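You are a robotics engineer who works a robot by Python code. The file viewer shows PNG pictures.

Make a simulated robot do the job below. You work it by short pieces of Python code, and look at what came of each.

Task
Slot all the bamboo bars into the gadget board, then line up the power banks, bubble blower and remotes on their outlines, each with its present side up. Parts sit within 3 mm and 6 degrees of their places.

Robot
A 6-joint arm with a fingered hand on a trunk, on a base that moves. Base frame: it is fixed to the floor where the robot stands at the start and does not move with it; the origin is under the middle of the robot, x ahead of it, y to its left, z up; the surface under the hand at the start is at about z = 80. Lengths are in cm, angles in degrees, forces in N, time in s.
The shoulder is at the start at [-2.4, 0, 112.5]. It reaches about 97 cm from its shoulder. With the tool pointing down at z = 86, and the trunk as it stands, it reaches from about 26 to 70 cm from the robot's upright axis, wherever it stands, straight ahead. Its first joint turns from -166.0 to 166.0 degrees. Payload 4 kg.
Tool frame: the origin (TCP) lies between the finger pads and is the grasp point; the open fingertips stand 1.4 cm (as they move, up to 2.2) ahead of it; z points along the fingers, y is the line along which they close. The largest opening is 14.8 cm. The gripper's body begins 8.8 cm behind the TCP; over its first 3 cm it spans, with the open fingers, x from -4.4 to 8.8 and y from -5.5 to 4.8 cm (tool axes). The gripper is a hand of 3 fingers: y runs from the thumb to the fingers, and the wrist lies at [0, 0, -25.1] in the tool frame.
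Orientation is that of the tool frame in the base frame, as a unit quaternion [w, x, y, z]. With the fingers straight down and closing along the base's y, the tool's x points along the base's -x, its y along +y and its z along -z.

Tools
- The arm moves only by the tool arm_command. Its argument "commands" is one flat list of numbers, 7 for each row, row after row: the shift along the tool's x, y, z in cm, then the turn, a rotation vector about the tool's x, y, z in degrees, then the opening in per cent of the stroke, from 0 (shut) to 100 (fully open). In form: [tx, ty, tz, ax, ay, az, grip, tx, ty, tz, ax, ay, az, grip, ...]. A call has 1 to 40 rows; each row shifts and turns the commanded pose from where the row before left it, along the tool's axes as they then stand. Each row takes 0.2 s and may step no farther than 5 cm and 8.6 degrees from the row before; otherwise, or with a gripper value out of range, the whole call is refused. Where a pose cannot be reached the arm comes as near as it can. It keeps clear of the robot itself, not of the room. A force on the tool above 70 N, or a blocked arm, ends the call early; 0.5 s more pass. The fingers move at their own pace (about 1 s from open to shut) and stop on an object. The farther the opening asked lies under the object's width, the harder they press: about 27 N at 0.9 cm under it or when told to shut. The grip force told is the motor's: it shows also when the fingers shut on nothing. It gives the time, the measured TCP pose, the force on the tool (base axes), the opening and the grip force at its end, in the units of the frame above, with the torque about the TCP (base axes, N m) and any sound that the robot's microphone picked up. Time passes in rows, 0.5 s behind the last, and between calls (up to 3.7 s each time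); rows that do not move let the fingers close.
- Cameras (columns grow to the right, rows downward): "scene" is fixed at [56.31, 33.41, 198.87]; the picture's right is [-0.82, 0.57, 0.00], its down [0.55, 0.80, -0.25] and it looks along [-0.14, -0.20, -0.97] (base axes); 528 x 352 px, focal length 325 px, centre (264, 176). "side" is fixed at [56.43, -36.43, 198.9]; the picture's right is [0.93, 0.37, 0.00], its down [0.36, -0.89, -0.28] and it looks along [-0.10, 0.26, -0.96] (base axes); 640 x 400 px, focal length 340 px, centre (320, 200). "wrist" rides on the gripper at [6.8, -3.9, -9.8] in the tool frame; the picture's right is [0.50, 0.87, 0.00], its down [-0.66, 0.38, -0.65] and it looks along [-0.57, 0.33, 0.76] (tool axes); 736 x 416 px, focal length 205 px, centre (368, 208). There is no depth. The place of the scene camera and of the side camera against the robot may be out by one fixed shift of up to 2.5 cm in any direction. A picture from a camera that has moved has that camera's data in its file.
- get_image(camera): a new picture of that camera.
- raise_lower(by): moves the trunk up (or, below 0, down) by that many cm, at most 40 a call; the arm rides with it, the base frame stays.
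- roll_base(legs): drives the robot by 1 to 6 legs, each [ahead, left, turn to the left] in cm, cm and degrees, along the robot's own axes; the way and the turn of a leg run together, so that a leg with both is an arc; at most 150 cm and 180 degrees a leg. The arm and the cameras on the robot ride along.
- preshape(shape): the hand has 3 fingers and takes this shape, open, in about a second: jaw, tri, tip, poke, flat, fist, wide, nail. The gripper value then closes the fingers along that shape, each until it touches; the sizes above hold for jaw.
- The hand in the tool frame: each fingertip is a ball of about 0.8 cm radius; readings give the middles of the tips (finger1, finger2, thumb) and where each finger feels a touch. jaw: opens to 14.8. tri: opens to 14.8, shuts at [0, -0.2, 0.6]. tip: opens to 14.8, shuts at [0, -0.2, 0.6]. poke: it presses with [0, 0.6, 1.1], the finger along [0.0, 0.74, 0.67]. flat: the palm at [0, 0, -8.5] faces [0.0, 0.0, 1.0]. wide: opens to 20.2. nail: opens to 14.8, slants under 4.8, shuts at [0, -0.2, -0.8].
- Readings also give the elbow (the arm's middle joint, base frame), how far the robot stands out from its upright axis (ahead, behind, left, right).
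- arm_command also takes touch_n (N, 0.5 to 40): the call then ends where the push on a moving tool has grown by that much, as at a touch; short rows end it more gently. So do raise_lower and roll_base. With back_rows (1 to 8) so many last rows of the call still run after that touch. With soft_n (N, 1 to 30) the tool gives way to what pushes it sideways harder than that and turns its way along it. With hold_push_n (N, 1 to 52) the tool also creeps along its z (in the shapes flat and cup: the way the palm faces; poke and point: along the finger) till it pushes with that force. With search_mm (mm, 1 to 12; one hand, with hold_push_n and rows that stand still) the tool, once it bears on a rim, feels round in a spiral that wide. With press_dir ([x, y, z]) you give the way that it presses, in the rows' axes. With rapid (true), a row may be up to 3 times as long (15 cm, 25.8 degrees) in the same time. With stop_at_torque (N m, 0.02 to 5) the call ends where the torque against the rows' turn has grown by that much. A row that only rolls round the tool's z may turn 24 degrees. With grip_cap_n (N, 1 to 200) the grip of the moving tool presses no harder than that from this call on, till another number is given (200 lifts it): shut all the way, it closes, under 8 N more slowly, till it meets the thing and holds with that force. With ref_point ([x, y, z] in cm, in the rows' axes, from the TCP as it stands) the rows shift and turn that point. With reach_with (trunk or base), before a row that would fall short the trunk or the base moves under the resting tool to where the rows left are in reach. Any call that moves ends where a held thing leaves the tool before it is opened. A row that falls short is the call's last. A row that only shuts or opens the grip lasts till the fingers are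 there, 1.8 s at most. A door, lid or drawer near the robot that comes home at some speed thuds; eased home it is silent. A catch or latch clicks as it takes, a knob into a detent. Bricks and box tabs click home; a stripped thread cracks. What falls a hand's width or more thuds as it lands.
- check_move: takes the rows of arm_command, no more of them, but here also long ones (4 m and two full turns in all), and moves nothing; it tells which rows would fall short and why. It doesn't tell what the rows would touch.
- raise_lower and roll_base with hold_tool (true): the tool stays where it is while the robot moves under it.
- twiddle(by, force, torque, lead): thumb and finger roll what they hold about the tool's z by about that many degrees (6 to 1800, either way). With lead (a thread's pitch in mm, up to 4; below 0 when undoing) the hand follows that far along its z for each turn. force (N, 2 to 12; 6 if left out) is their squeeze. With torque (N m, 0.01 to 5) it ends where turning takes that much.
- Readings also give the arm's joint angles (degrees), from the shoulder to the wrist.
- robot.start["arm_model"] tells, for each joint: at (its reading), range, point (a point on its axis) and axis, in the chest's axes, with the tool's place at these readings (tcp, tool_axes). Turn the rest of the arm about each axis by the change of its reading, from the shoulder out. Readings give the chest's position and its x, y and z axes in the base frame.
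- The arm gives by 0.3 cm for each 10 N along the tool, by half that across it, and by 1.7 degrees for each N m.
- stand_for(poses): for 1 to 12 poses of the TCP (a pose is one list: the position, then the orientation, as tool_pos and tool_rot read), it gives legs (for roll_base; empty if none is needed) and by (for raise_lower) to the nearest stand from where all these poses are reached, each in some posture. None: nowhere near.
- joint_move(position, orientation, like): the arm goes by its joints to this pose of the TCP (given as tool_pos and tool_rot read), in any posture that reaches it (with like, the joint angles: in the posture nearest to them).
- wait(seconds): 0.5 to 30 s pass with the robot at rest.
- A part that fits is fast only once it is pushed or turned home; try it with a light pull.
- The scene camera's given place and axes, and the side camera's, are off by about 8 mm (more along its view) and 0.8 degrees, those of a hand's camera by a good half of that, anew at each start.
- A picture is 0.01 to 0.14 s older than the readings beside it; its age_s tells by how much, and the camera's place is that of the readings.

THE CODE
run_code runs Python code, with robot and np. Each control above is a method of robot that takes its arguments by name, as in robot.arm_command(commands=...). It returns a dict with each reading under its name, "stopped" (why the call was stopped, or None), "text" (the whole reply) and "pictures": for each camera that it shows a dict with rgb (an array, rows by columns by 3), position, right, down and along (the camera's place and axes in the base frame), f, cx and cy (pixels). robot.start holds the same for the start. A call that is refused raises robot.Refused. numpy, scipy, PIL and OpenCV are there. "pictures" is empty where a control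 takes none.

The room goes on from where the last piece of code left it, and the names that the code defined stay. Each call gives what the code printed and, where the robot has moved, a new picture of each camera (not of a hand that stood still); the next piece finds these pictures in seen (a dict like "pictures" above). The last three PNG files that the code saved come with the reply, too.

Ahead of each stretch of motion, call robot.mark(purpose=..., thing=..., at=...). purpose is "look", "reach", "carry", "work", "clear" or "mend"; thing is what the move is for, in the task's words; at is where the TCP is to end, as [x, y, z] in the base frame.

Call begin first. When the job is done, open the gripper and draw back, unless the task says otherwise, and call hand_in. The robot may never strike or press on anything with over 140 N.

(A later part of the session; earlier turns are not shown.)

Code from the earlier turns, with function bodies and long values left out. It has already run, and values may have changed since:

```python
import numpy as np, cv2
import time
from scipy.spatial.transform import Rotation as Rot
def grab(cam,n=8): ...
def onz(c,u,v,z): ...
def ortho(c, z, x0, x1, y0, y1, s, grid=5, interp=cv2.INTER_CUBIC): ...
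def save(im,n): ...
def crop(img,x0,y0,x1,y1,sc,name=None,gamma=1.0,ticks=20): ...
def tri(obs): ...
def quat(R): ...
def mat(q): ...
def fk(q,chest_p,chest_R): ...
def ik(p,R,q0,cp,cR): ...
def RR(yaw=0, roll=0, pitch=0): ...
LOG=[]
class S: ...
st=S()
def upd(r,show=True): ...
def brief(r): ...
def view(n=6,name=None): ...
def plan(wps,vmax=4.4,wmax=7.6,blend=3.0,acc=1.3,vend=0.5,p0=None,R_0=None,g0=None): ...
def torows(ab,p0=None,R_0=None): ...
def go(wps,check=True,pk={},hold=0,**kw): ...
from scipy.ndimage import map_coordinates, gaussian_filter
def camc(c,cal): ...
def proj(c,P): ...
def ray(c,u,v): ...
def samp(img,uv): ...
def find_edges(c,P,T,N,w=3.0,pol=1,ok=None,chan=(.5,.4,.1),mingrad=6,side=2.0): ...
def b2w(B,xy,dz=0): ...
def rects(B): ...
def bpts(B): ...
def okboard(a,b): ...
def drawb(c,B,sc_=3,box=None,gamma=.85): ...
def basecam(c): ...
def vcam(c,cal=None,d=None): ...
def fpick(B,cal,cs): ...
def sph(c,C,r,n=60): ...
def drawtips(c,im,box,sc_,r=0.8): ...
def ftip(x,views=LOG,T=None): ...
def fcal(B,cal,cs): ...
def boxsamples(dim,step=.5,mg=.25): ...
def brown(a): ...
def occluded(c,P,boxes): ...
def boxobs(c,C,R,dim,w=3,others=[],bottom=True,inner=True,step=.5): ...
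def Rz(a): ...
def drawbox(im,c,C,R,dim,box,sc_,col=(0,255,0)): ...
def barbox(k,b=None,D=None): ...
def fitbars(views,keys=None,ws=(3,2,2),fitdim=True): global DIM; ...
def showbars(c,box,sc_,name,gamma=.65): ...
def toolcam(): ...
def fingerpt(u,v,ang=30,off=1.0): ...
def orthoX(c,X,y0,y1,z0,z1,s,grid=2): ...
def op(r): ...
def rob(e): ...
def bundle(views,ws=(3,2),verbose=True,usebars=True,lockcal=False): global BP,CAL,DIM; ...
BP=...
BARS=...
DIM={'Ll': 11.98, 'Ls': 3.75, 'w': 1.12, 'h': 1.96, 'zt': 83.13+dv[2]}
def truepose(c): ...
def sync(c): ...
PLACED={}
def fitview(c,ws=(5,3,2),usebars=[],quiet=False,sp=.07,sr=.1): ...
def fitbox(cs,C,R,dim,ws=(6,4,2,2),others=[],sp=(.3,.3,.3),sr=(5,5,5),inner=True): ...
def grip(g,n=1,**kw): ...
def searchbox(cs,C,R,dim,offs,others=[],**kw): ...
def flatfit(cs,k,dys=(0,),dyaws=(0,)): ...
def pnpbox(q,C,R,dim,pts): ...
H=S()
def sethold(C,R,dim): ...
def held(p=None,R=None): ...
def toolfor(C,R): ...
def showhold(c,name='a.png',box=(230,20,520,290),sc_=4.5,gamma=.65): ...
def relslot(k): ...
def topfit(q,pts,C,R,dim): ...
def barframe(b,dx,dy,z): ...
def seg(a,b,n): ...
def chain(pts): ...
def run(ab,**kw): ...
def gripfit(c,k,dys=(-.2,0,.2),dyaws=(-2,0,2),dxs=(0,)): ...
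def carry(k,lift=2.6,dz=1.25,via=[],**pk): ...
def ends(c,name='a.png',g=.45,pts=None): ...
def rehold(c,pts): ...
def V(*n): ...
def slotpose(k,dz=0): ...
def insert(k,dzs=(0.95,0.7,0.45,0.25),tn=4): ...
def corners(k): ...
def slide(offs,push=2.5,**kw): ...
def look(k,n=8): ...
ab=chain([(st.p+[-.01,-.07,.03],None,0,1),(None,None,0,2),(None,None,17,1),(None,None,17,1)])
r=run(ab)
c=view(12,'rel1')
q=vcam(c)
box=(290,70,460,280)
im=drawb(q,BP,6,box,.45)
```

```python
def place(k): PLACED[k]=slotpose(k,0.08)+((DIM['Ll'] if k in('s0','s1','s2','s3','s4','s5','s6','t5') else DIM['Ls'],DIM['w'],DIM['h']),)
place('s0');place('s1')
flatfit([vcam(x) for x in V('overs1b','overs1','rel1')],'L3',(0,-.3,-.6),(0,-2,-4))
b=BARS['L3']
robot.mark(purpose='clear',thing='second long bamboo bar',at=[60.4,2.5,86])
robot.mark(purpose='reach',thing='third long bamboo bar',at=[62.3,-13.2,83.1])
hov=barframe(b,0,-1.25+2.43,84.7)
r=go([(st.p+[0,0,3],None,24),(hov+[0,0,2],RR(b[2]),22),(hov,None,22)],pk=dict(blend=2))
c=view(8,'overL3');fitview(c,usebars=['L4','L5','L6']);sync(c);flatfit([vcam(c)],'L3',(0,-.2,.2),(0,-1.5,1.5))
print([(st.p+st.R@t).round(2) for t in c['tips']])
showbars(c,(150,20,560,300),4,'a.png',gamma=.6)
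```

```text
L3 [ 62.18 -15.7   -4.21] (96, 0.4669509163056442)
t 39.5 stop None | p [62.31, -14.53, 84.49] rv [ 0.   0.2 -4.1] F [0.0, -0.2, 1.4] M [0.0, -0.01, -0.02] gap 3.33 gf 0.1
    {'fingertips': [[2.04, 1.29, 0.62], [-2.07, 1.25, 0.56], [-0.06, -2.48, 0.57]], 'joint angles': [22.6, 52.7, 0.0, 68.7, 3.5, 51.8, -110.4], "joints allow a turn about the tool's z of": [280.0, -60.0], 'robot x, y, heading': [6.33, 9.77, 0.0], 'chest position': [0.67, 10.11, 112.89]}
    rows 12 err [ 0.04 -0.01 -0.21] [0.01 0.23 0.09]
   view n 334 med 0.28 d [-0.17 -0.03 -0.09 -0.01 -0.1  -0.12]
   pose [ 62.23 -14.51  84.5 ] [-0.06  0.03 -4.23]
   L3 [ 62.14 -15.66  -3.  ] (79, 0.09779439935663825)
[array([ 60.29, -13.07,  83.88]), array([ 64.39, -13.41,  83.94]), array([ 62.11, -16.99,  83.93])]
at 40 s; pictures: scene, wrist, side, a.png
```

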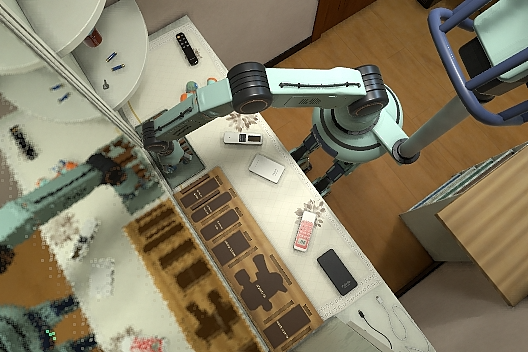

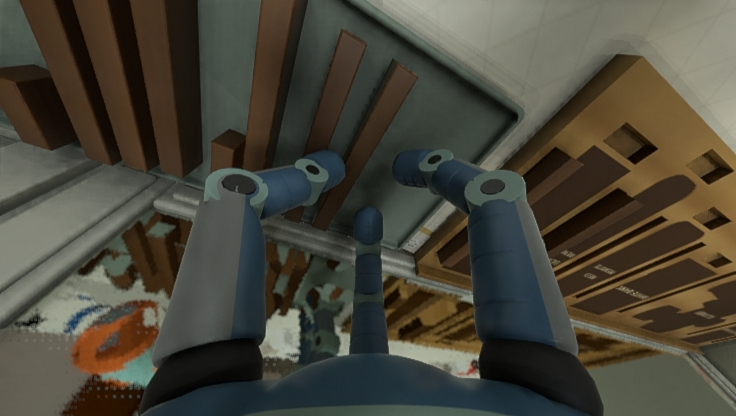

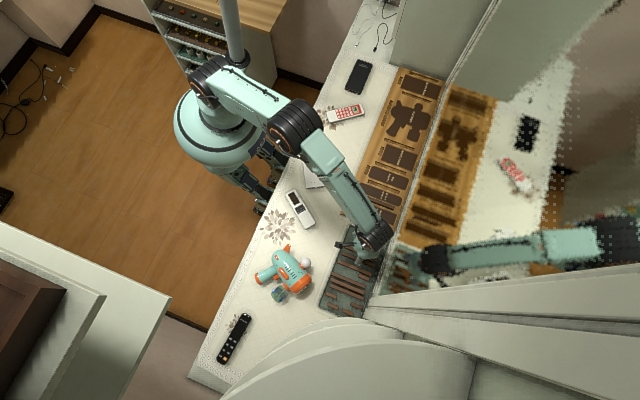

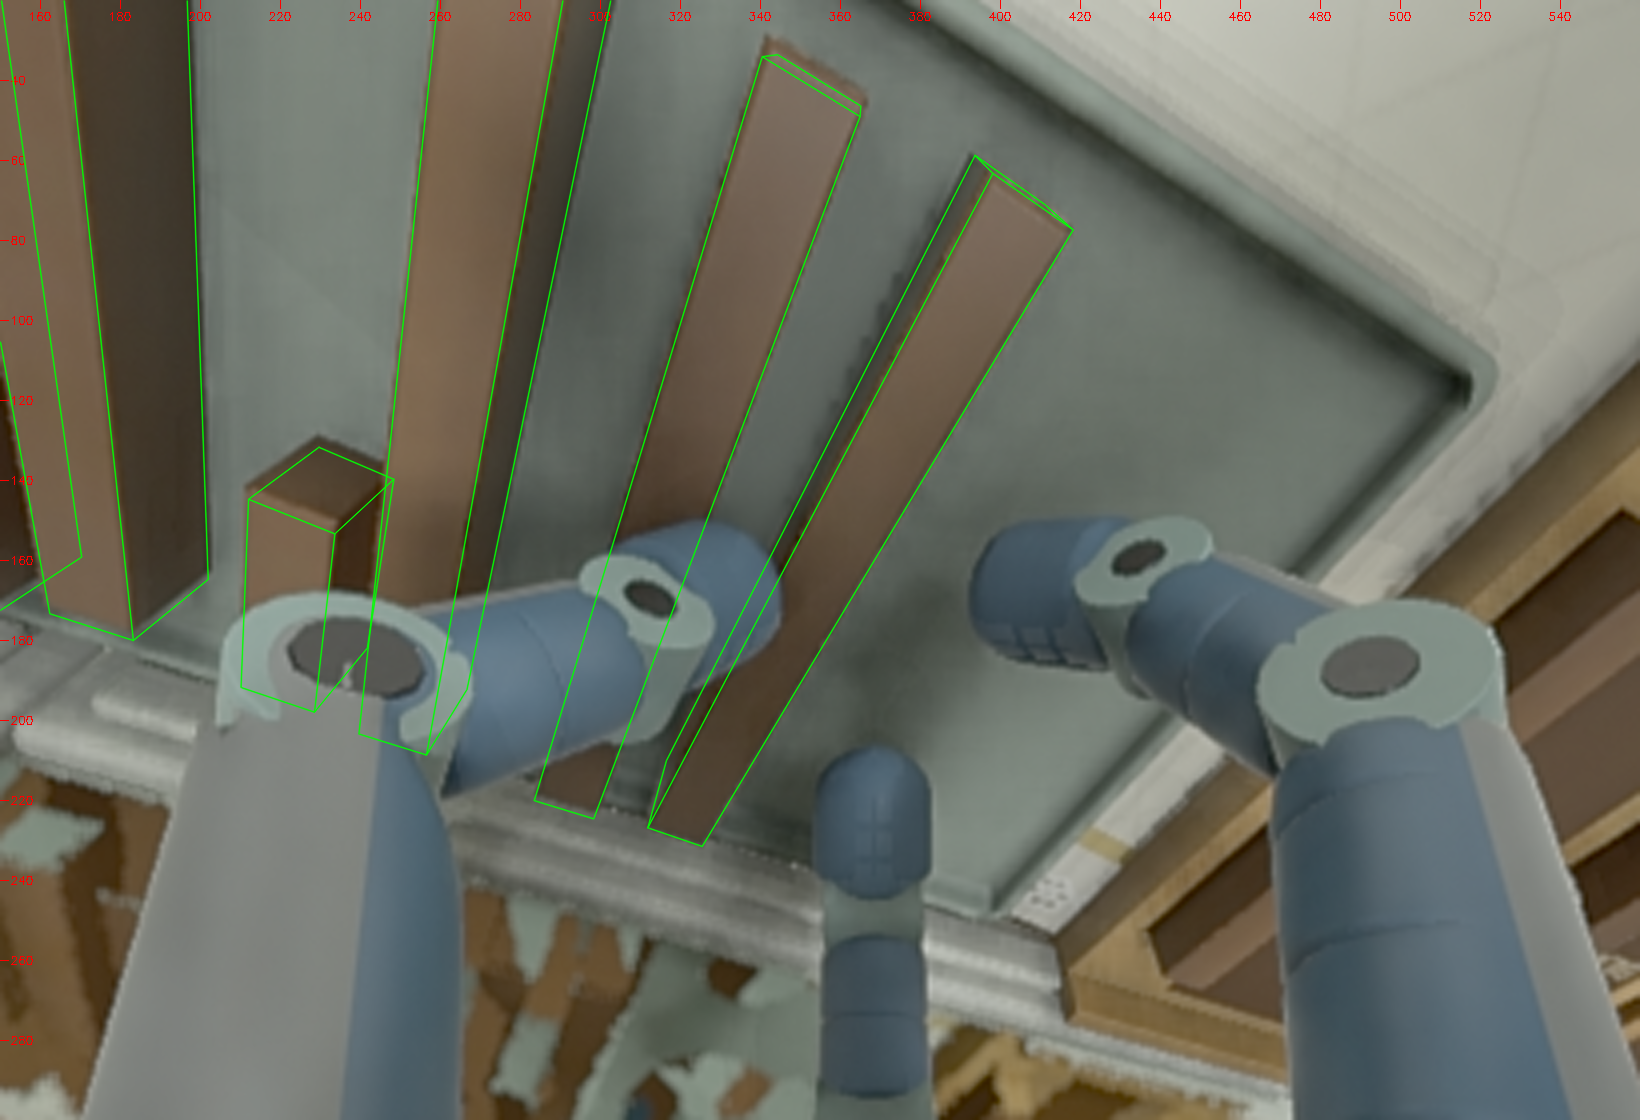

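```python
ZG=83.14
def hookpick(k,ynew,zh=84.05,off=1.41,gp=6,yaw2=None,dx=0,roll=0,pitch=0):
    b=BARS[k];b2=[b[0],ynew,b[2] if yaw2 is None else yaw2];R1=RR(b[2],roll,pitch);R2=RR(b2[2],roll,pitch)
    n=int(np.ceil(abs(ynew-b[1])/.5))
    ab=chain([(barframe(b,dx,off,zh),R1,22,2),(None,None,22,1),(barframe(b2,dx,off,zh),R2,22,n),(None,None,22,1),
          (barframe(b2,dx,.8,zh-.15),None,22,1),(barframe(b2,dx,.65,ZG),None,22,2),(barframe(b2,dx,.5,ZG),None,22,1),(None,None,gp,1)])
    r=run(ab,touch_n=6,grip_cap_n=8);BARS[k]=b2
    return r
r=hookpick('L3',-13.6,yaw2=-2)
c=view(8,'gripL3');fitview(c,usebars=['L4','L5','L6']);sync(c)
print([(st.p+st.R@t).round(2) for t in c['tips']])
showbars(c,(180,20,520,280),4.5,'a.png',gamma=.55)
```

```text
t 43.5 stop None | p [62.4, -12.98, 83.19] rv [-0.1  0.1 -2.1] F [-0.9, 0.2, 1.1] M [0.04, -0.03, -0.02] gap 1.77 gf 8.9
    {'fingertips': [[0.84, 0.68, 0.32], [-0.83, 0.74, 0.36], [0.04, -1.61, 0.48]], 'touch': [[0.85, 0.1, 0.36], [-0.82, 0.09, 0.25], [-0.09, -1.15, 0.57]], 'joint angles': [21.4, 53.1, 0.0, 70.3, 3.4, 49.7, -111.4], "joints allow a turn about the tool's z of": [280.0, -60.0], 'robot x, y, heading': [6.33, 9.77, 0.0], 'chest position': [0.67, 10.11, 112.89]}
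    rows 14 err [0.25 0.12 0.05]
   view n 323 med 0.24 d [-0.19 -0.09 -0.04  0.03  0.02 -0.07]
   pose [ 62.18 -13.08  83.23] [-0.1   0.08 -2.06]
[array([ 61.37, -12.37,  82.91]), array([ 63.04, -12.37,  82.87]), array([ 62.08, -14.69,  82.75])]
at 43 s; pictures: scene, wrist, side, a.png
```

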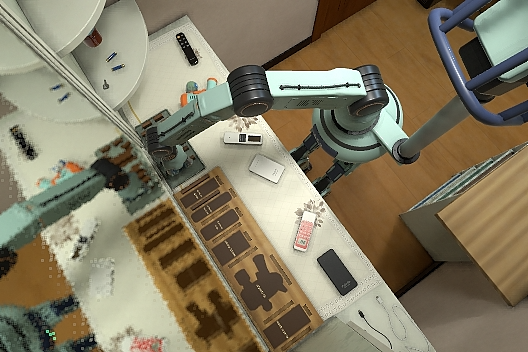

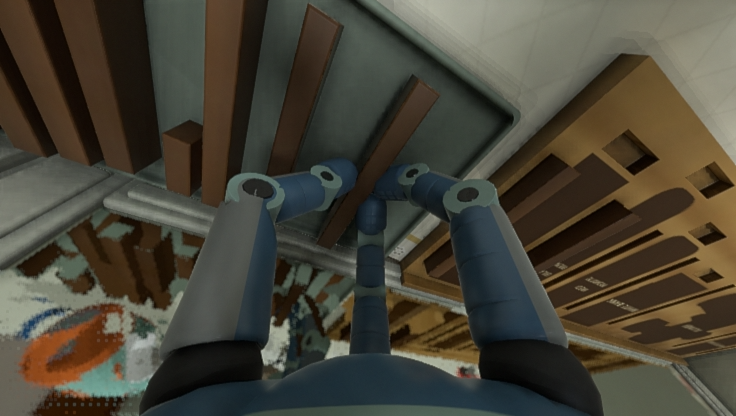

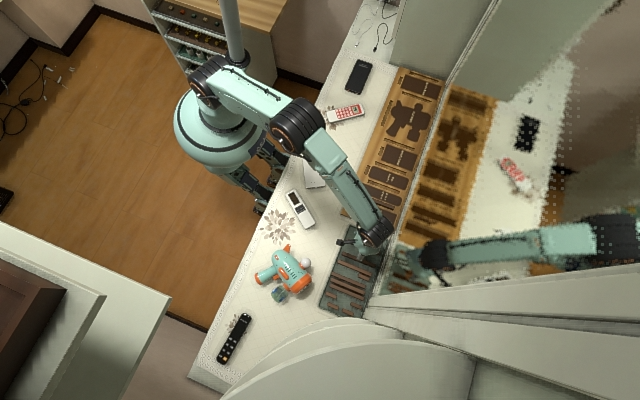

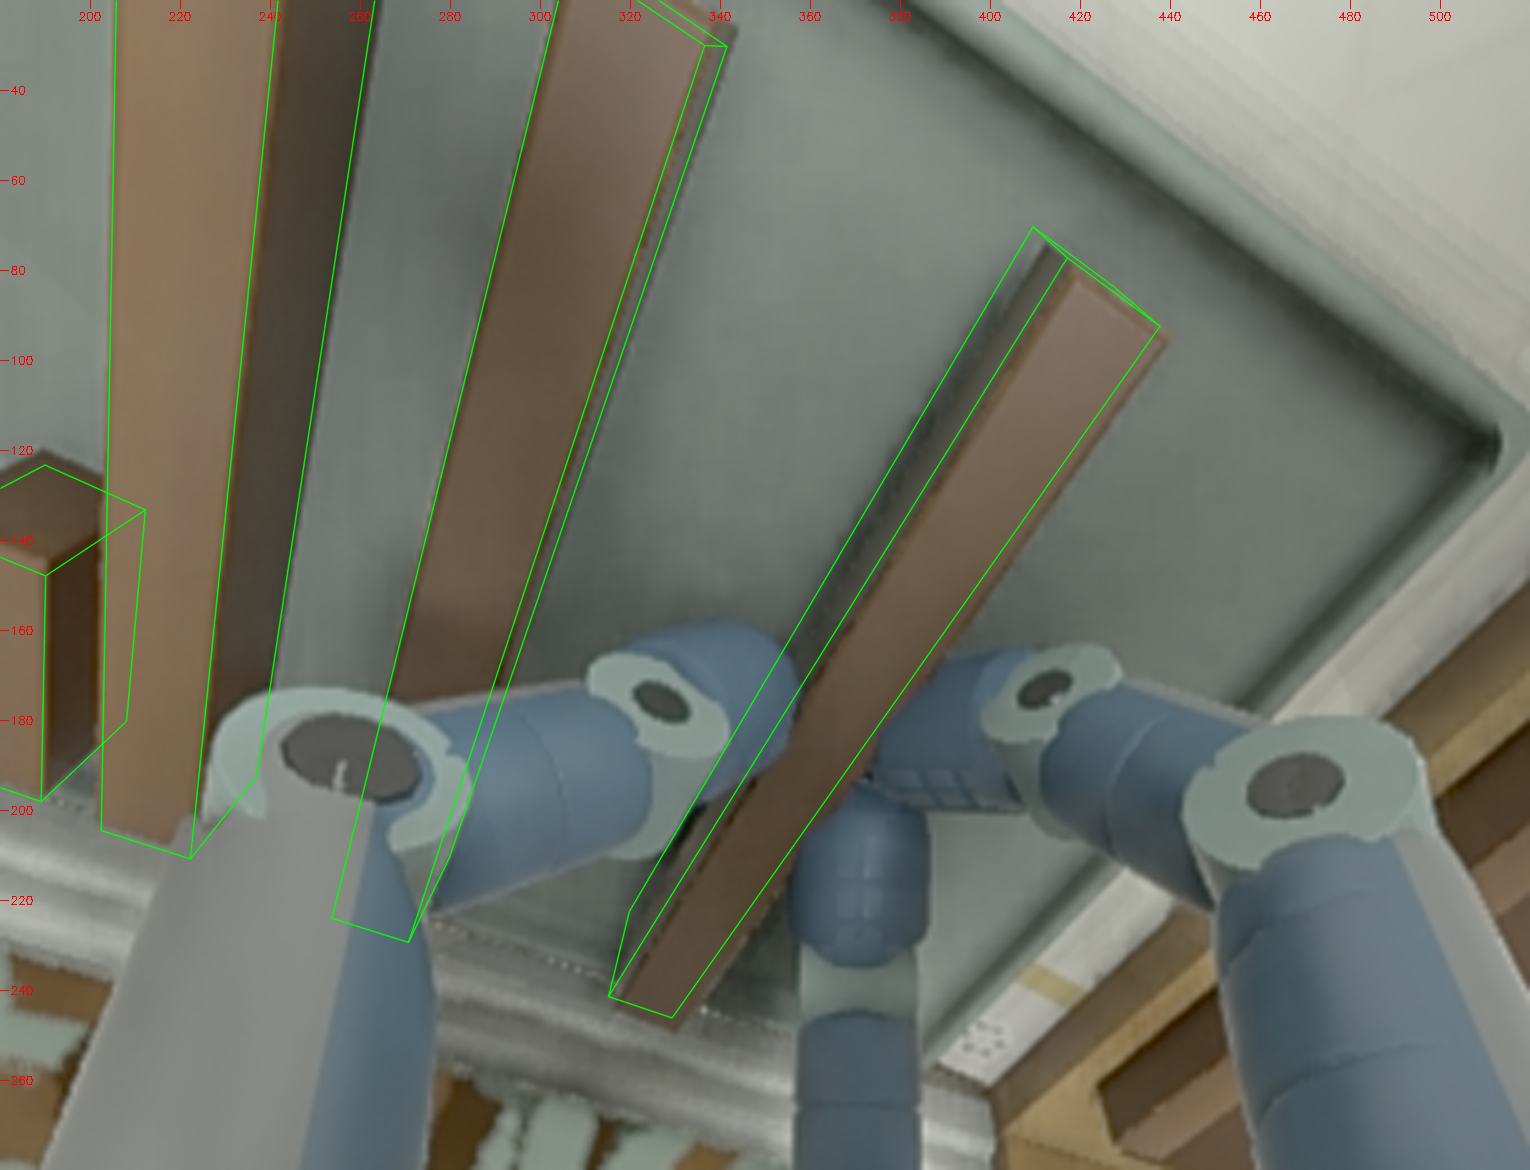

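```python
BARS['L3']=[62.14,-13.55,-2]
for c in V('overL3','gripL3'): c['bars']=[k for k in BARS if k!='L3']
for c in V('afters0','overL2','overs1','overs1b'): c['bars']=[k for k in BARS if k not in('L3',)]
KEY=['start','afterbase','in1','overL1','overs0','afters0','overL2','overs1','overs1b','overL3','gripL3']
def bundle2(names,**k):
    global BARS
    keep={x:list(BARS[x]) for x in BARS}
    bundle(V(*names),**k)
for c in V('overL3','gripL3','overs1','overs1b'): c.pop('fitted',None)
bundle(V(*KEY),ws=(4,3,2))
place('s0');place('s1')
c=LOG[-1];sync(c);showbars(c,(130,0,660,280),3,'a.png',gamma=.55)
```

```text
n [249, 385, 365, 103, 131, 111, 55, 167, 142, 246, 247, 565, 505] med [0.22, 0.24, 0.2, 0.2, 0.27, 0.15, 0.27, 0.16, 0.2, 0.39, 0.28, 0.2, 0.22]
CAL [-0.054  0.303  0.599 -0.003  0.354  0.096  0.002 -0.001] tool [ 6.3  -3.66 -9.5 ] bias [0.18 0.01 0.09]
ds [[ 0.01 -0.03 -0.    0.06 -0.03 -0.08]
 [ 0.03  0.    0.04  0.03 -0.05 -0.09]
 [ 0.03  0.03  0.03  0.03  0.03 -0.07]
 [-0.01 -0.09  0.04 -0.05 -0.01 -0.06]
 [ 0.09  0.11  0.02 -0.02  0.04  0.15]
 [-0.04  0.04 -0.    0.04  0.02  0.01]
 [-0.02  0.03  0.   -0.12  0.06  0.02]
 [ 0.02 -0.08  0.02  0.05  0.02  0.07]
 [-0.01  0.01 -0.03  0.07  0.05  0.02]
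 [-0.04  0.02 -0.08 -0.01 -0.1  -0.01]
 [-0.06 -0.05 -0.04  0.07  0.07  0.04]]
{'z': 81.73, 'yaw': -0.12, 'xb': 69.36, 'wr0': -2.47, 'wr1': 1.95, 'wrx': 54.43, 'kr0': 4.77, 'kr1': 8.58, 'krx': 52.92, 'rr0': 11.34, 'rr1': 16.39, 'rrx': 54.87, 'wb0': 19.38, 'wb1': 26.65, 'wbx': 57.17, 'kb0': 51.7, 'kb1': 58.6, 'kbx': 54.25, 'sx0': 55.53, 'sx1': 67.56, 'sw': 1.31, 's0': -3.91, 's1': 3.35, 's2': 9.93, 's3': 17.71, 's4': 28.14, 's5': 50.08, 's6': 60.04, 'tl': 3.88, 't0x': 53.43, 't0y': -0.25, 't1x': 51.92, 't1y': 6.65, 't2x': 53.89, 't2y': 13.77, 't3x': 56.15, 't3y': 22.88, 't4x': 53.2, 't4y': 55.08, 't5x': 53.02, 't5y': 39.07}
{'Ll': 11.96, 'Ls': 3.75, 'w': 1.16, 'h': 2.02, 'zt': 82.8}
{'L3': [62.14, -13.55, -2.0], 'L4': [62.22, -18.0, -0.15], 'L5': [61.91, -21.1, -0.28], 'L6': [61.34, -25.6, -0.37], 'L7': [61.8, -27.56, -0.43], 'L8': [62.18, -29.4, -0.44], 'S1': [65.77, -22.89, -1.56], 'S2': [57.81, -32.25, -0.95], 'S3': [66.56, -32.27, -0.92], 'S4': [59.61, -35.18, -0.66], 'S5': [64.8, -35.18, -0.42]}
   pose [ 62.31 -13.04  83.23] [-0.06  0.13 -1.95]
at 43 s; pictures: a.png
```

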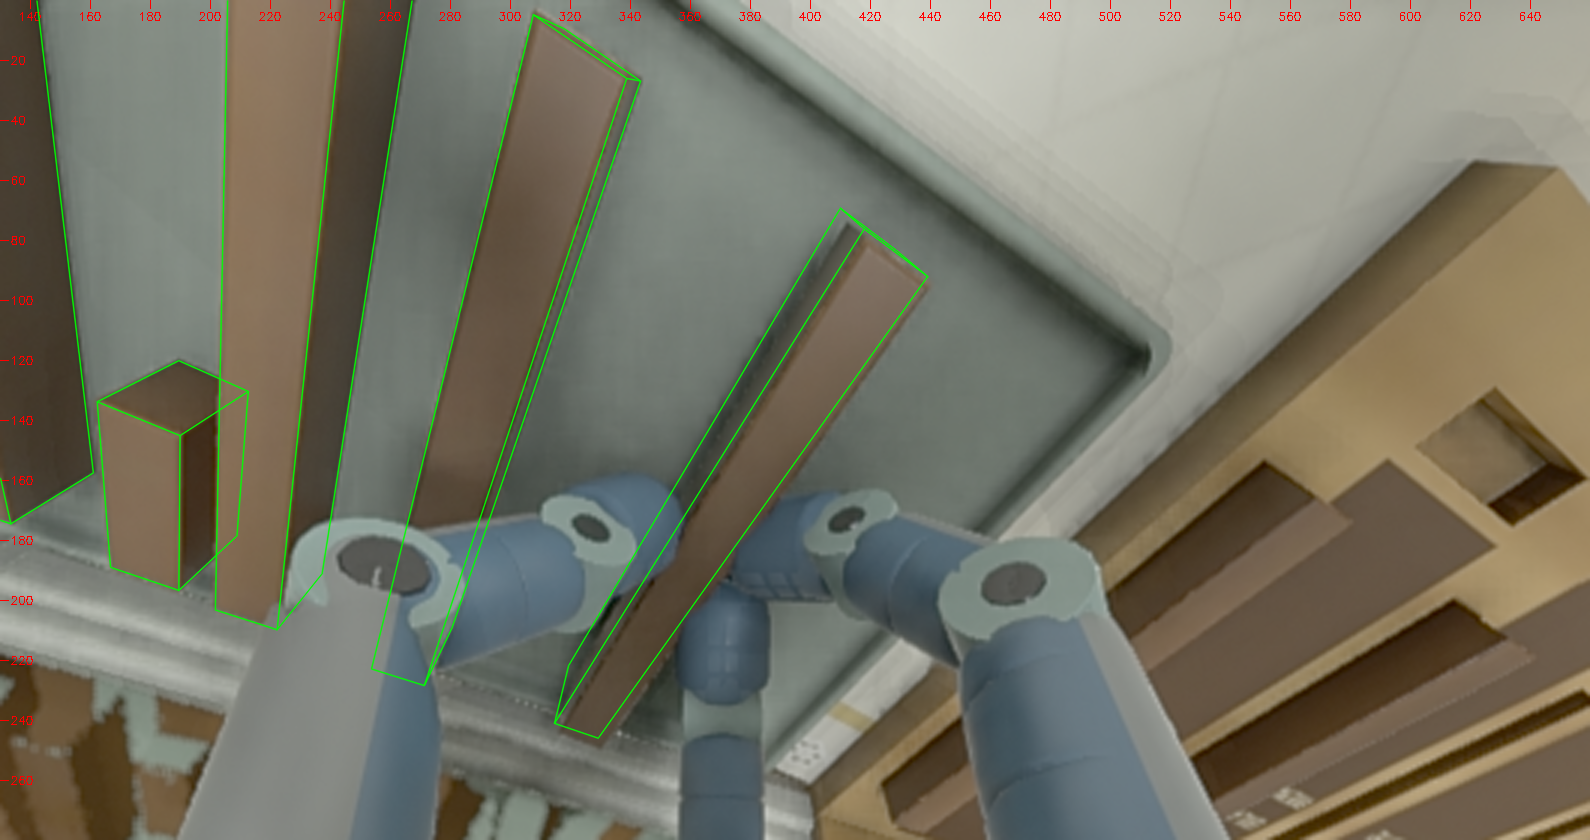

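```python
from scipy.optimize import minimize
def fingermask(img):
    a=gaussian_filter(img,(.7,.7,0));m=(a[...,2]>a[...,0]*1.22)&(a[...,2]>a[...,1]*1.03)
    return cv2.dilate(m.astype(np.uint8),np.ones((5,5),np.uint8))>0
def scorefit(c,C,R,dim,sp=(.3,.3,.15),sr=(3,1.2,4),starts=None,q=None):
    q=q or vcam(c);img=np.log(np.asarray(c['rgb'],float)+12);fm=fingermask(np.asarray(c['rgb'],float))
    dim=np.array(dim);U,T,N1,N2=boxsamples(dim,step=.15,mg=.12)
    wt=np.where(np.abs(T[:,0])>.5,min(1,4/dim[0]),1.)
    def pose(x): return C+R@x[:3],R@Rot.from_rotvec(x[3:],degrees=True).as_matrix()
    V_=q['position']-(C+(U*dim/2)@R.T);V_/=np.linalg.norm(V_,axis=1)[:,None]
    d1=np.sum(V_*(N1@R.T),1);d2=np.sum(V_*(N2@R.T),1)
    sil=(d1>0)!=(d2>0);vis=(d1>0)|(d2>0)
    wt=wt*np.where(sil,1,.5)*vis
    uv=proj(q,C+(U*dim/2)@R.T);ins=(uv[:,0]>6)&(uv[:,0]<730)&(uv[:,1]>6)&(uv[:,1]<410)
    k=(wt>0)&ins;k[k]&=~fm[uv[k,1].astype(int),uv[k,0].astype(int)]
    U,T,wt=U[k],T[k],wt[k]
    t=proj(q,C+(U*dim/2+T*.05)@R.T)-uv[k];t/=np.linalg.norm(t,axis=1)[:,None];n=np.stack([-t[:,1],t[:,0]],1)
    def feats(sg):
        L=img.mean(2,keepdims=True);F=np.concatenate([L,3*(img[...,:1]-img[...,1:2]),2.5*(img[...,1:2]-img[...,2:])],2)
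        return gaussian_filter(F,(sg,sg,0),order=(0,1,0))*sg,gaussian_filter(F,(sg,sg,0),order=(1,0,0))*sg
    sig=np.r_[sp,sr]
    def mk(sg):
        gx,gy=feats(sg)
        def f(z):
            C2,R2=pose(z*sig);p=proj(q,C2+(U*dim/2)@R2.T)
            g=samp(gx,p)*n[:,:1]+samp(gy,p)*n[:,1:]
            m=np.linalg.norm(g,axis=1)
            return -np.sum(wt*m/(m+.08))+.5*np.sum(z*z)*.6
        return f
    f1,f2=mk(1.6),mk(.8)
    best=None
    for s_ in (starts or [(0,dy,0,0,0,a) for dy in(-.15,0,.15) for a in(-1.5,1.5)]):
        z=minimize(f1,np.array(s_)/sig,method='BFGS',options=dict(eps=1e-3,maxiter=25)).x
        r=minimize(f2,z,method='BFGS',options=dict(eps=1e-3,maxiter=25))
        if best is None or r.fun<best.fun: best=r
    x=best.x*sig;print('   scorefit',x.round(2),'score',round(-best.fun/wt.sum(),3))
    return pose(x)
def autohold(c,C=None,R=None,dim=None,**kw):
    if C is None: C,R,dim=held()
    C,R=scorefit(c,C,R,dim,**kw);sethold(C,R,dim)
    print('   bar',C.round(2),Rot.from_matrix(R).as_rotvec(degrees=True).round(1),'tips in bar',[(R.T@(st.p+st.R@t-C)).round(2).tolist() for t in c['tips']])
def showhold(c,name='a.png',sc_=None,gamma=.5,box=None):
    q=vcam(c);C,R,dim=held()
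    if box is None:
        uv=proj(q,C+(np.array([[a,b,e] for a in(-1,1) for b in(-1,1) for e in(-1,1)])*dim/2)@R.T)
        lo=np.maximum(uv.min(0)-22,0).astype(int);hi=np.minimum(uv.max(0)+22,[736,416]).astype(int);box=(lo[0],lo[1],hi[0],hi[1])
    sc_=sc_ or min(8,1000/(box[3]-box[1]),800/(box[2]-box[0]))
    sc_=float(int(sc_*2)/2)
    im=drawb(q,BP,sc_,box,gamma);drawbox(im,q,C,R,dim,box,sc_,(255,255,0))
    save(np.hstack([im,crop(c['rgb'],*box,sc_,gamma=gamma,ticks=10)]),name)
t=time.time();C,R_,dim=barbox('L3');autohold(c,C+[.1,.05,.15],R_,dim);print(time.time()-t);showhold(c)
```

```text
scorefit [-0.03  0.11  0.01  3.56 -0.46  0.44] score 0.691
   bar [ 62.21 -13.39  81.94] [ 3.6 -0.5 -1.6] tips in bar [[-0.74, 1.1, 0.91], [0.93, 1.14, 0.85], [0.04, -1.2, 0.89]]
1.6917288303375244
at 43 s; pictures: a.png
```

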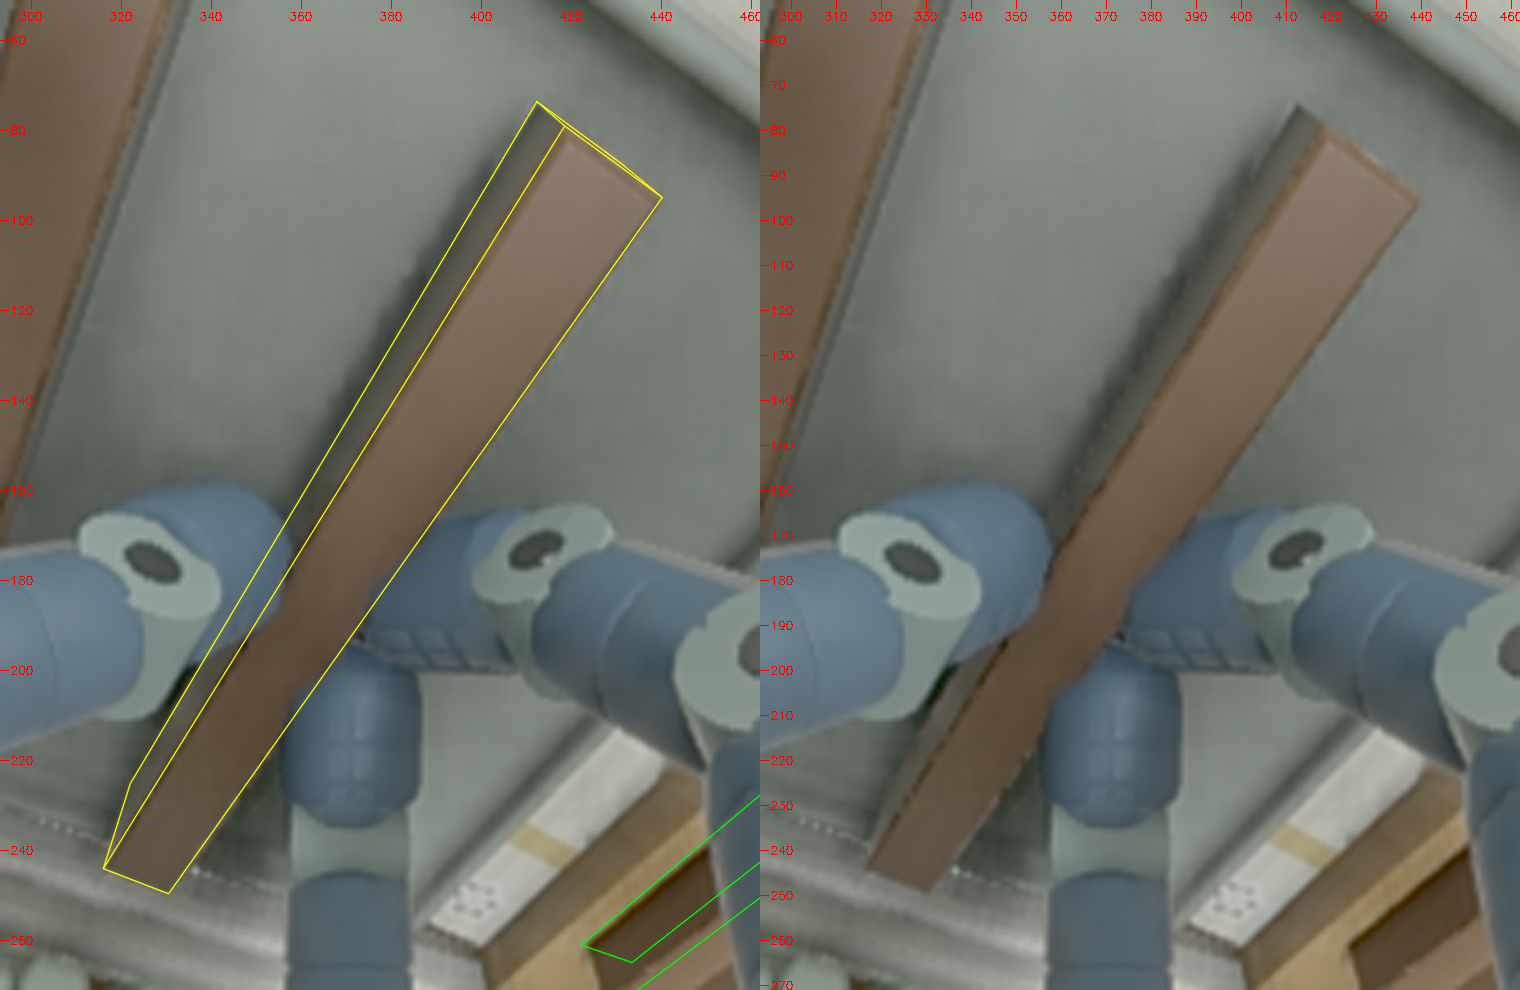

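```python
del BARS['L3']
def slotR(k):
    Cs,Rs=slotpose(k)
    return Cs,Rs
def carry(k,lift=3.2,dz=1.25,via=[],flip=False,what='bamboo bar',**pk):
    Cs,Rs=slotpose(k,dz)
    if flip: Rs=Rs@Rz(180)
    pt,Rt=toolfor(Cs,Rs)
    robot.mark(purpose='carry',thing=what,at=[float(x) for x in (pt-[0,0,dz-.3]).round(1)])
    zt=max(st.p[2]+lift,pt[2]+2.0)
    r=go([([st.p[0],st.p[1],zt],None,None)]+via+[([pt[0],pt[1],zt],Rt,None),(pt,Rt,None)],pk=dict(dict(blend=1.6),**pk),hold=1)
    return hover(k)
def hover(k,n=10):
    c=view(n,'over'+k);c['held']=[held()];fitview(c,sp=.1);sync(c);autohold(c);relslot(k);corners(k);showhold(c)
    return c
c=carry('s2',what='third long bamboo bar')
```

```text
t 45.9 stop None | p [61.66, 10.32, 84.55] rv [-3.3  0.7 -0.6] F [-0.5, 0.1, -0.7] M [-0.02, -0.01, 0.01] gap 1.7 gf 8.4
    {'fingertips': [[0.64, 0.68, 0.25], [-0.87, 0.7, 0.28], [0.04, -1.61, 0.48]], 'touch': [[0.59, 0.19, 0.39], [-0.7, 0.21, 0.28], [0.0, -1.1, 0.5]], 'joint angles': [-1.7, 45.0, 0.0, 84.5, -5.1, 43.8, -84.2], "joints allow a turn about the tool's z of": [250.0, -80.0], 'robot x, y, heading': [6.33, 9.77, 0.0], 'chest position': [0.67, 10.11, 112.89]}
    rows 11 err [-0.01 -0.05  0.09] [ 0.3   0.09 -0.07]
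   view n 252 med 0.14 d [-0.01 -0.17 -0.06  0.06  0.05 -0.03]
   pose [61.63 10.19 84.54] [-3.33  0.69 -0.51]
   scorefit [-0.01  0.    0.2  -1.85  0.98 -0.45] score 0.64
   bar [61.52  9.76 83.48] [-1.6  1.1 -0.6] tips in bar [[-0.55, 1.07, 0.8], [0.96, 1.09, 0.78], [0.05, -1.23, 0.65]]
   bar in slot axes [-0.05 -0.17  1.53] [-1.6  1.1 -0.4]
   bottom corners in slot axes (z over board) [[-6.05, -0.73, 0.86], [-6.04, 0.43, 0.83], [5.91, -0.83, 0.64], [5.92, 0.33, 0.61]]
at 46 s; pictures: scene, wrist, side, a.png
```

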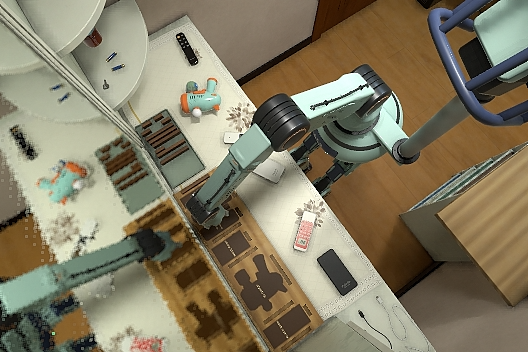

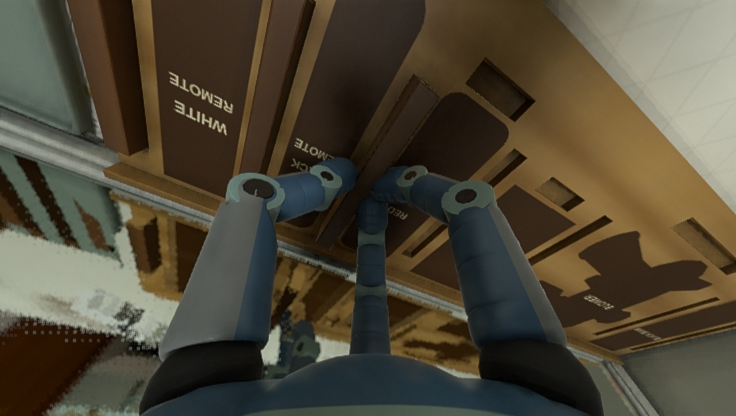

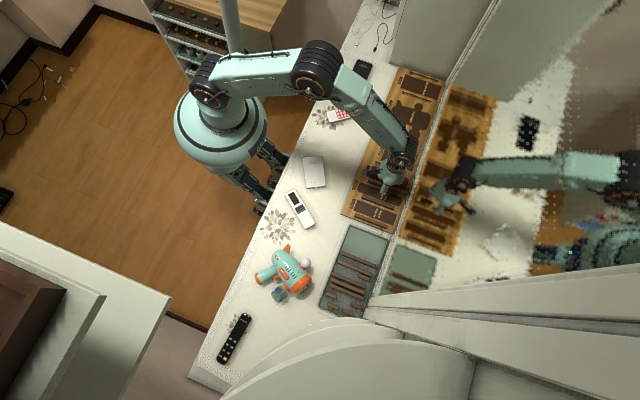

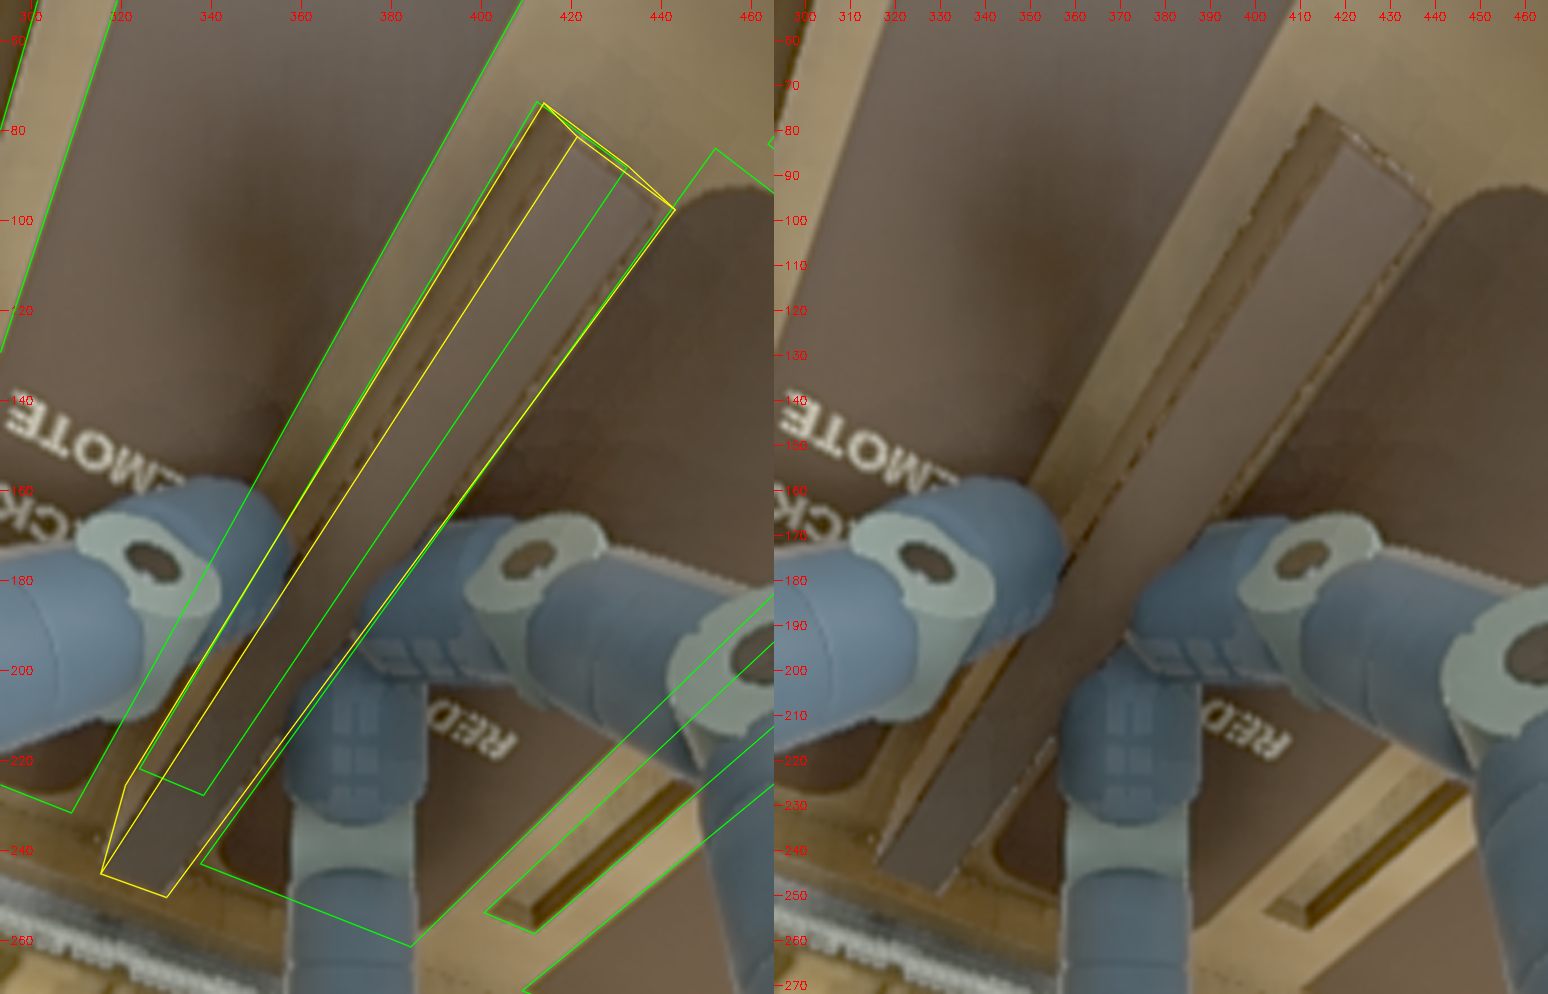

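```python
def boardmask(q,wpx=4,only_out=True):
    m=np.zeros((416,736),np.uint8)
    for k,(a,b,d,e) in rects(BP).items():
        if only_out and k not in('wr','kr','rr','wb','kb'): continue
        pts=[(a,d),(b,d),(b,e),(a,e),(a,d)]
        for i in range(4):
            Pw=b2w(BP,np.linspace(pts[i],pts[i+1],30));Pw=Pw[((Pw-q['position'])@q['along'])>2]
            if len(Pw)>1: cv2.polylines(m,[((np.clip(proj(q,Pw),-3000,3000)-.5)*16).astype(np.int32)],False,255,wpx,cv2.LINE_8,4)
    return m>0
import inspect
def scorefit(c,C,R,dim,sp=(.3,.3,.15),sr=(3,1.2,4),starts=None,q=None,maskb=False):
    q=q or vcam(c);img=np.log(np.asarray(c['rgb'],float)+12);fm=fingermask(np.asarray(c['rgb'],float))
    if maskb: fm=fm|boardmask(q,7)
    dim=np.array(dim);U,T,N1,N2=boxsamples(dim,step=.15,mg=.12)
    wt=np.where(np.abs(T[:,0])>.5,min(1,4/dim[0]),1.)
    def pose(x): return C+R@x[:3],R@Rot.from_rotvec(x[3:],degrees=True).as_matrix()
    V_=q['position']-(C+(U*dim/2)@R.T);V_/=np.linalg.norm(V_,axis=1)[:,None]
    d1=np.sum(V_*(N1@R.T),1);d2=np.sum(V_*(N2@R.T),1)
    sil=(d1>0)!=(d2>0);vis=(d1>0)|(d2>0)
    wt=wt*np.where(sil,1,.5)*vis
    if maskb: wt=wt*np.where(U[:,2]<-.99,.4,1)
    uv=proj(q,C+(U*dim/2)@R.T);ins=(uv[:,0]>6)&(uv[:,0]<730)&(uv[:,1]>6)&(uv[:,1]<410)
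    k=(wt>0)&ins;k[k]&=~fm[uv[k,1].astype(int),uv[k,0].astype(int)]
    U,T,wt=U[k],T[k],wt[k]
    t=proj(q,C+(U*dim/2+T*.05)@R.T)-uv[k];t/=np.linalg.norm(t,axis=1)[:,None];n=np.stack([-t[:,1],t[:,0]],1)
    def feats(sg):
        L=img.mean(2,keepdims=True);F=np.concatenate([L,3*(img[...,:1]-img[...,1:2]),2.5*(img[...,1:2]-img[...,2:])],2)
        return gaussian_filter(F,(sg,sg,0),order=(0,1,0))*sg,gaussian_filter(F,(sg,sg,0),order=(1,0,0))*sg
    sig=np.r_[sp,sr]
    def mk(sg):
        gx,gy=feats(sg)
        def f(z):
            C2,R2=pose(z*sig);p=proj(q,C2+(U*dim/2)@R2.T)
            g=samp(gx,p)*n[:,:1]+samp(gy,p)*n[:,1:]
            m=np.linalg.norm(g,axis=1)
            return -np.sum(wt*m/(m+.08))+.5*np.sum(z*z)*.6
        return f
    f1,f2=mk(1.2 if maskb else 1.6),mk(.8)
    best=None
    for s_ in (starts or [(0,dy,0,0,0,a) for dy in(-.15,0,.15) for a in(-1.5,1.5)]):
        z=minimize(f1,np.array(s_)/sig,method='BFGS',options=dict(eps=1e-3,maxiter=25)).x
        r=minimize(f2,z,method='BFGS',options=dict(eps=1e-3,maxiter=25))
        if best is None or r.fun<best.fun: best=r
    x=best.x*sig;print('   scorefit',x.round(2),'score',round(-best.fun/wt.sum(),3))
    return pose(x)
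TR=dict(sp=(.07,.07,.05),sr=(1.5,.5,1.),starts=[(0,0,0,0,0,a) for a in(0,-.8,.8)],maskb=True)
def hover(k,n=10):
    c=view(n,'over'+k);c['held']=[held()];fitview(c,sp=.1);sync(c);autohold(c,**TR);relslot(k);corners(k);showhold(c)
    return c
g=V('gripL3')[0];gp_,gR_=truepose(g)
H.t=gR_.T@(np.array([62.21,-13.39,81.94])-gp_);H.R=gR_.T@Rot.from_rotvec([3.6,-.5,-1.6],degrees=True).as_matrix()
c=LOG[-1];autohold(c,**TR);relslot('s2');corners('s2');showhold(c)
```

```text
scorefit [ 0.02  0.02  0.02 -0.78 -0.04 -0.67] score 0.643
   bar [61.55  9.78 83.3 ] [-0.4  0.1 -0.8] tips in bar [[-0.57, 1.06, 0.97], [0.94, 1.09, 0.93], [0.04, -1.23, 0.85]]
   bar in slot axes [-0.02 -0.16  1.35] [-0.4  0.1 -0.7]
   bottom corners in slot axes (z over board) [[-6.01, -0.67, 0.57], [-6.0, 0.49, 0.56], [5.95, -0.82, 0.55], [5.97, 0.34, 0.54]]
at 46 s; pictures: a.png
```

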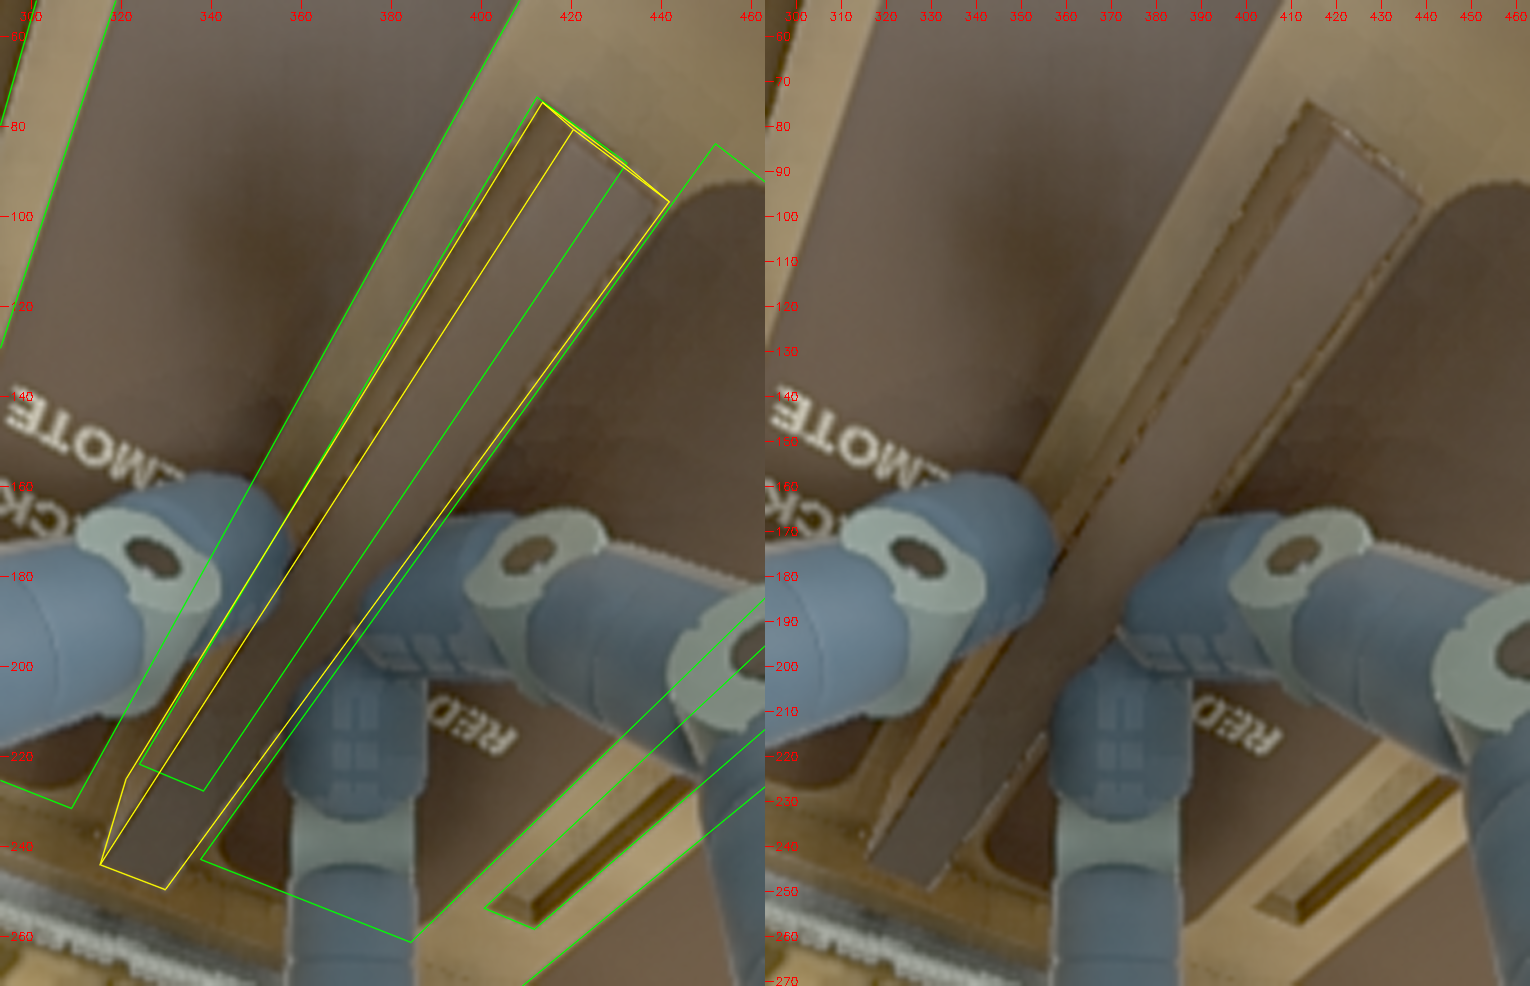

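```python
def insert(k,dzs=(1.15,0.95,0.7,0.45,0.2,0.1),tn=4,bias=(0,0,0)):
    Cs,Rs=slotpose(k)
    if (held()[1].T@Rs)[0,0]<0: Rs=Rs@Rz(180)
    ab=[]
    for dz in dzs:
        p,Rt=toolfor(Cs+Rs@[bias[0],bias[1],dz],Rs@Rz(bias[2]));ab.append((p,Rt,st.grip))
    r=run(ab,touch_n=tn)
    return look(k)
c=insert('s2',bias=(0,.02,-.15))
```

```text
t 47.5 stop None | p [61.69, 10.61, 83.33] rv [-2.9  0.2  0. ] F [0.1, 0.6, -0.6] M [-0.02, 0.01, 0.04] gap 1.71 gf 7.8
    {'fingertips': [[0.64, 0.68, 0.25], [-0.87, 0.7, 0.28], [0.0, -1.62, 0.6]], 'touch': [[0.63, 0.23, 0.38], [-0.75, 0.14, 0.36], [-0.05, -1.1, 0.59]], 'joint angles': [-1.7, 46.1, 0.0, 84.7, -4.6, 42.2, -84.9], "joints allow a turn about the tool's z of": [250.0, -80.0], 'robot x, y, heading': [6.33, 9.77, 0.0], 'chest position': [0.67, 10.11, 112.89]}
    rows 6 err [0.04 0.26 0.04]
   view n 239 med 0.17 d [-0.08 -0.19  0.03 -0.01  0.1  -0.07]
   pose [61.65 10.39 83.37] [-2.9   0.35  0.02]
   bar in slot axes [0.01 0.06 0.18] [-0.  -0.2 -0.2]
   tips z [83.09, 83.05, 82.86]
at 48 s; pictures: scene, wrist, side, a.png
```

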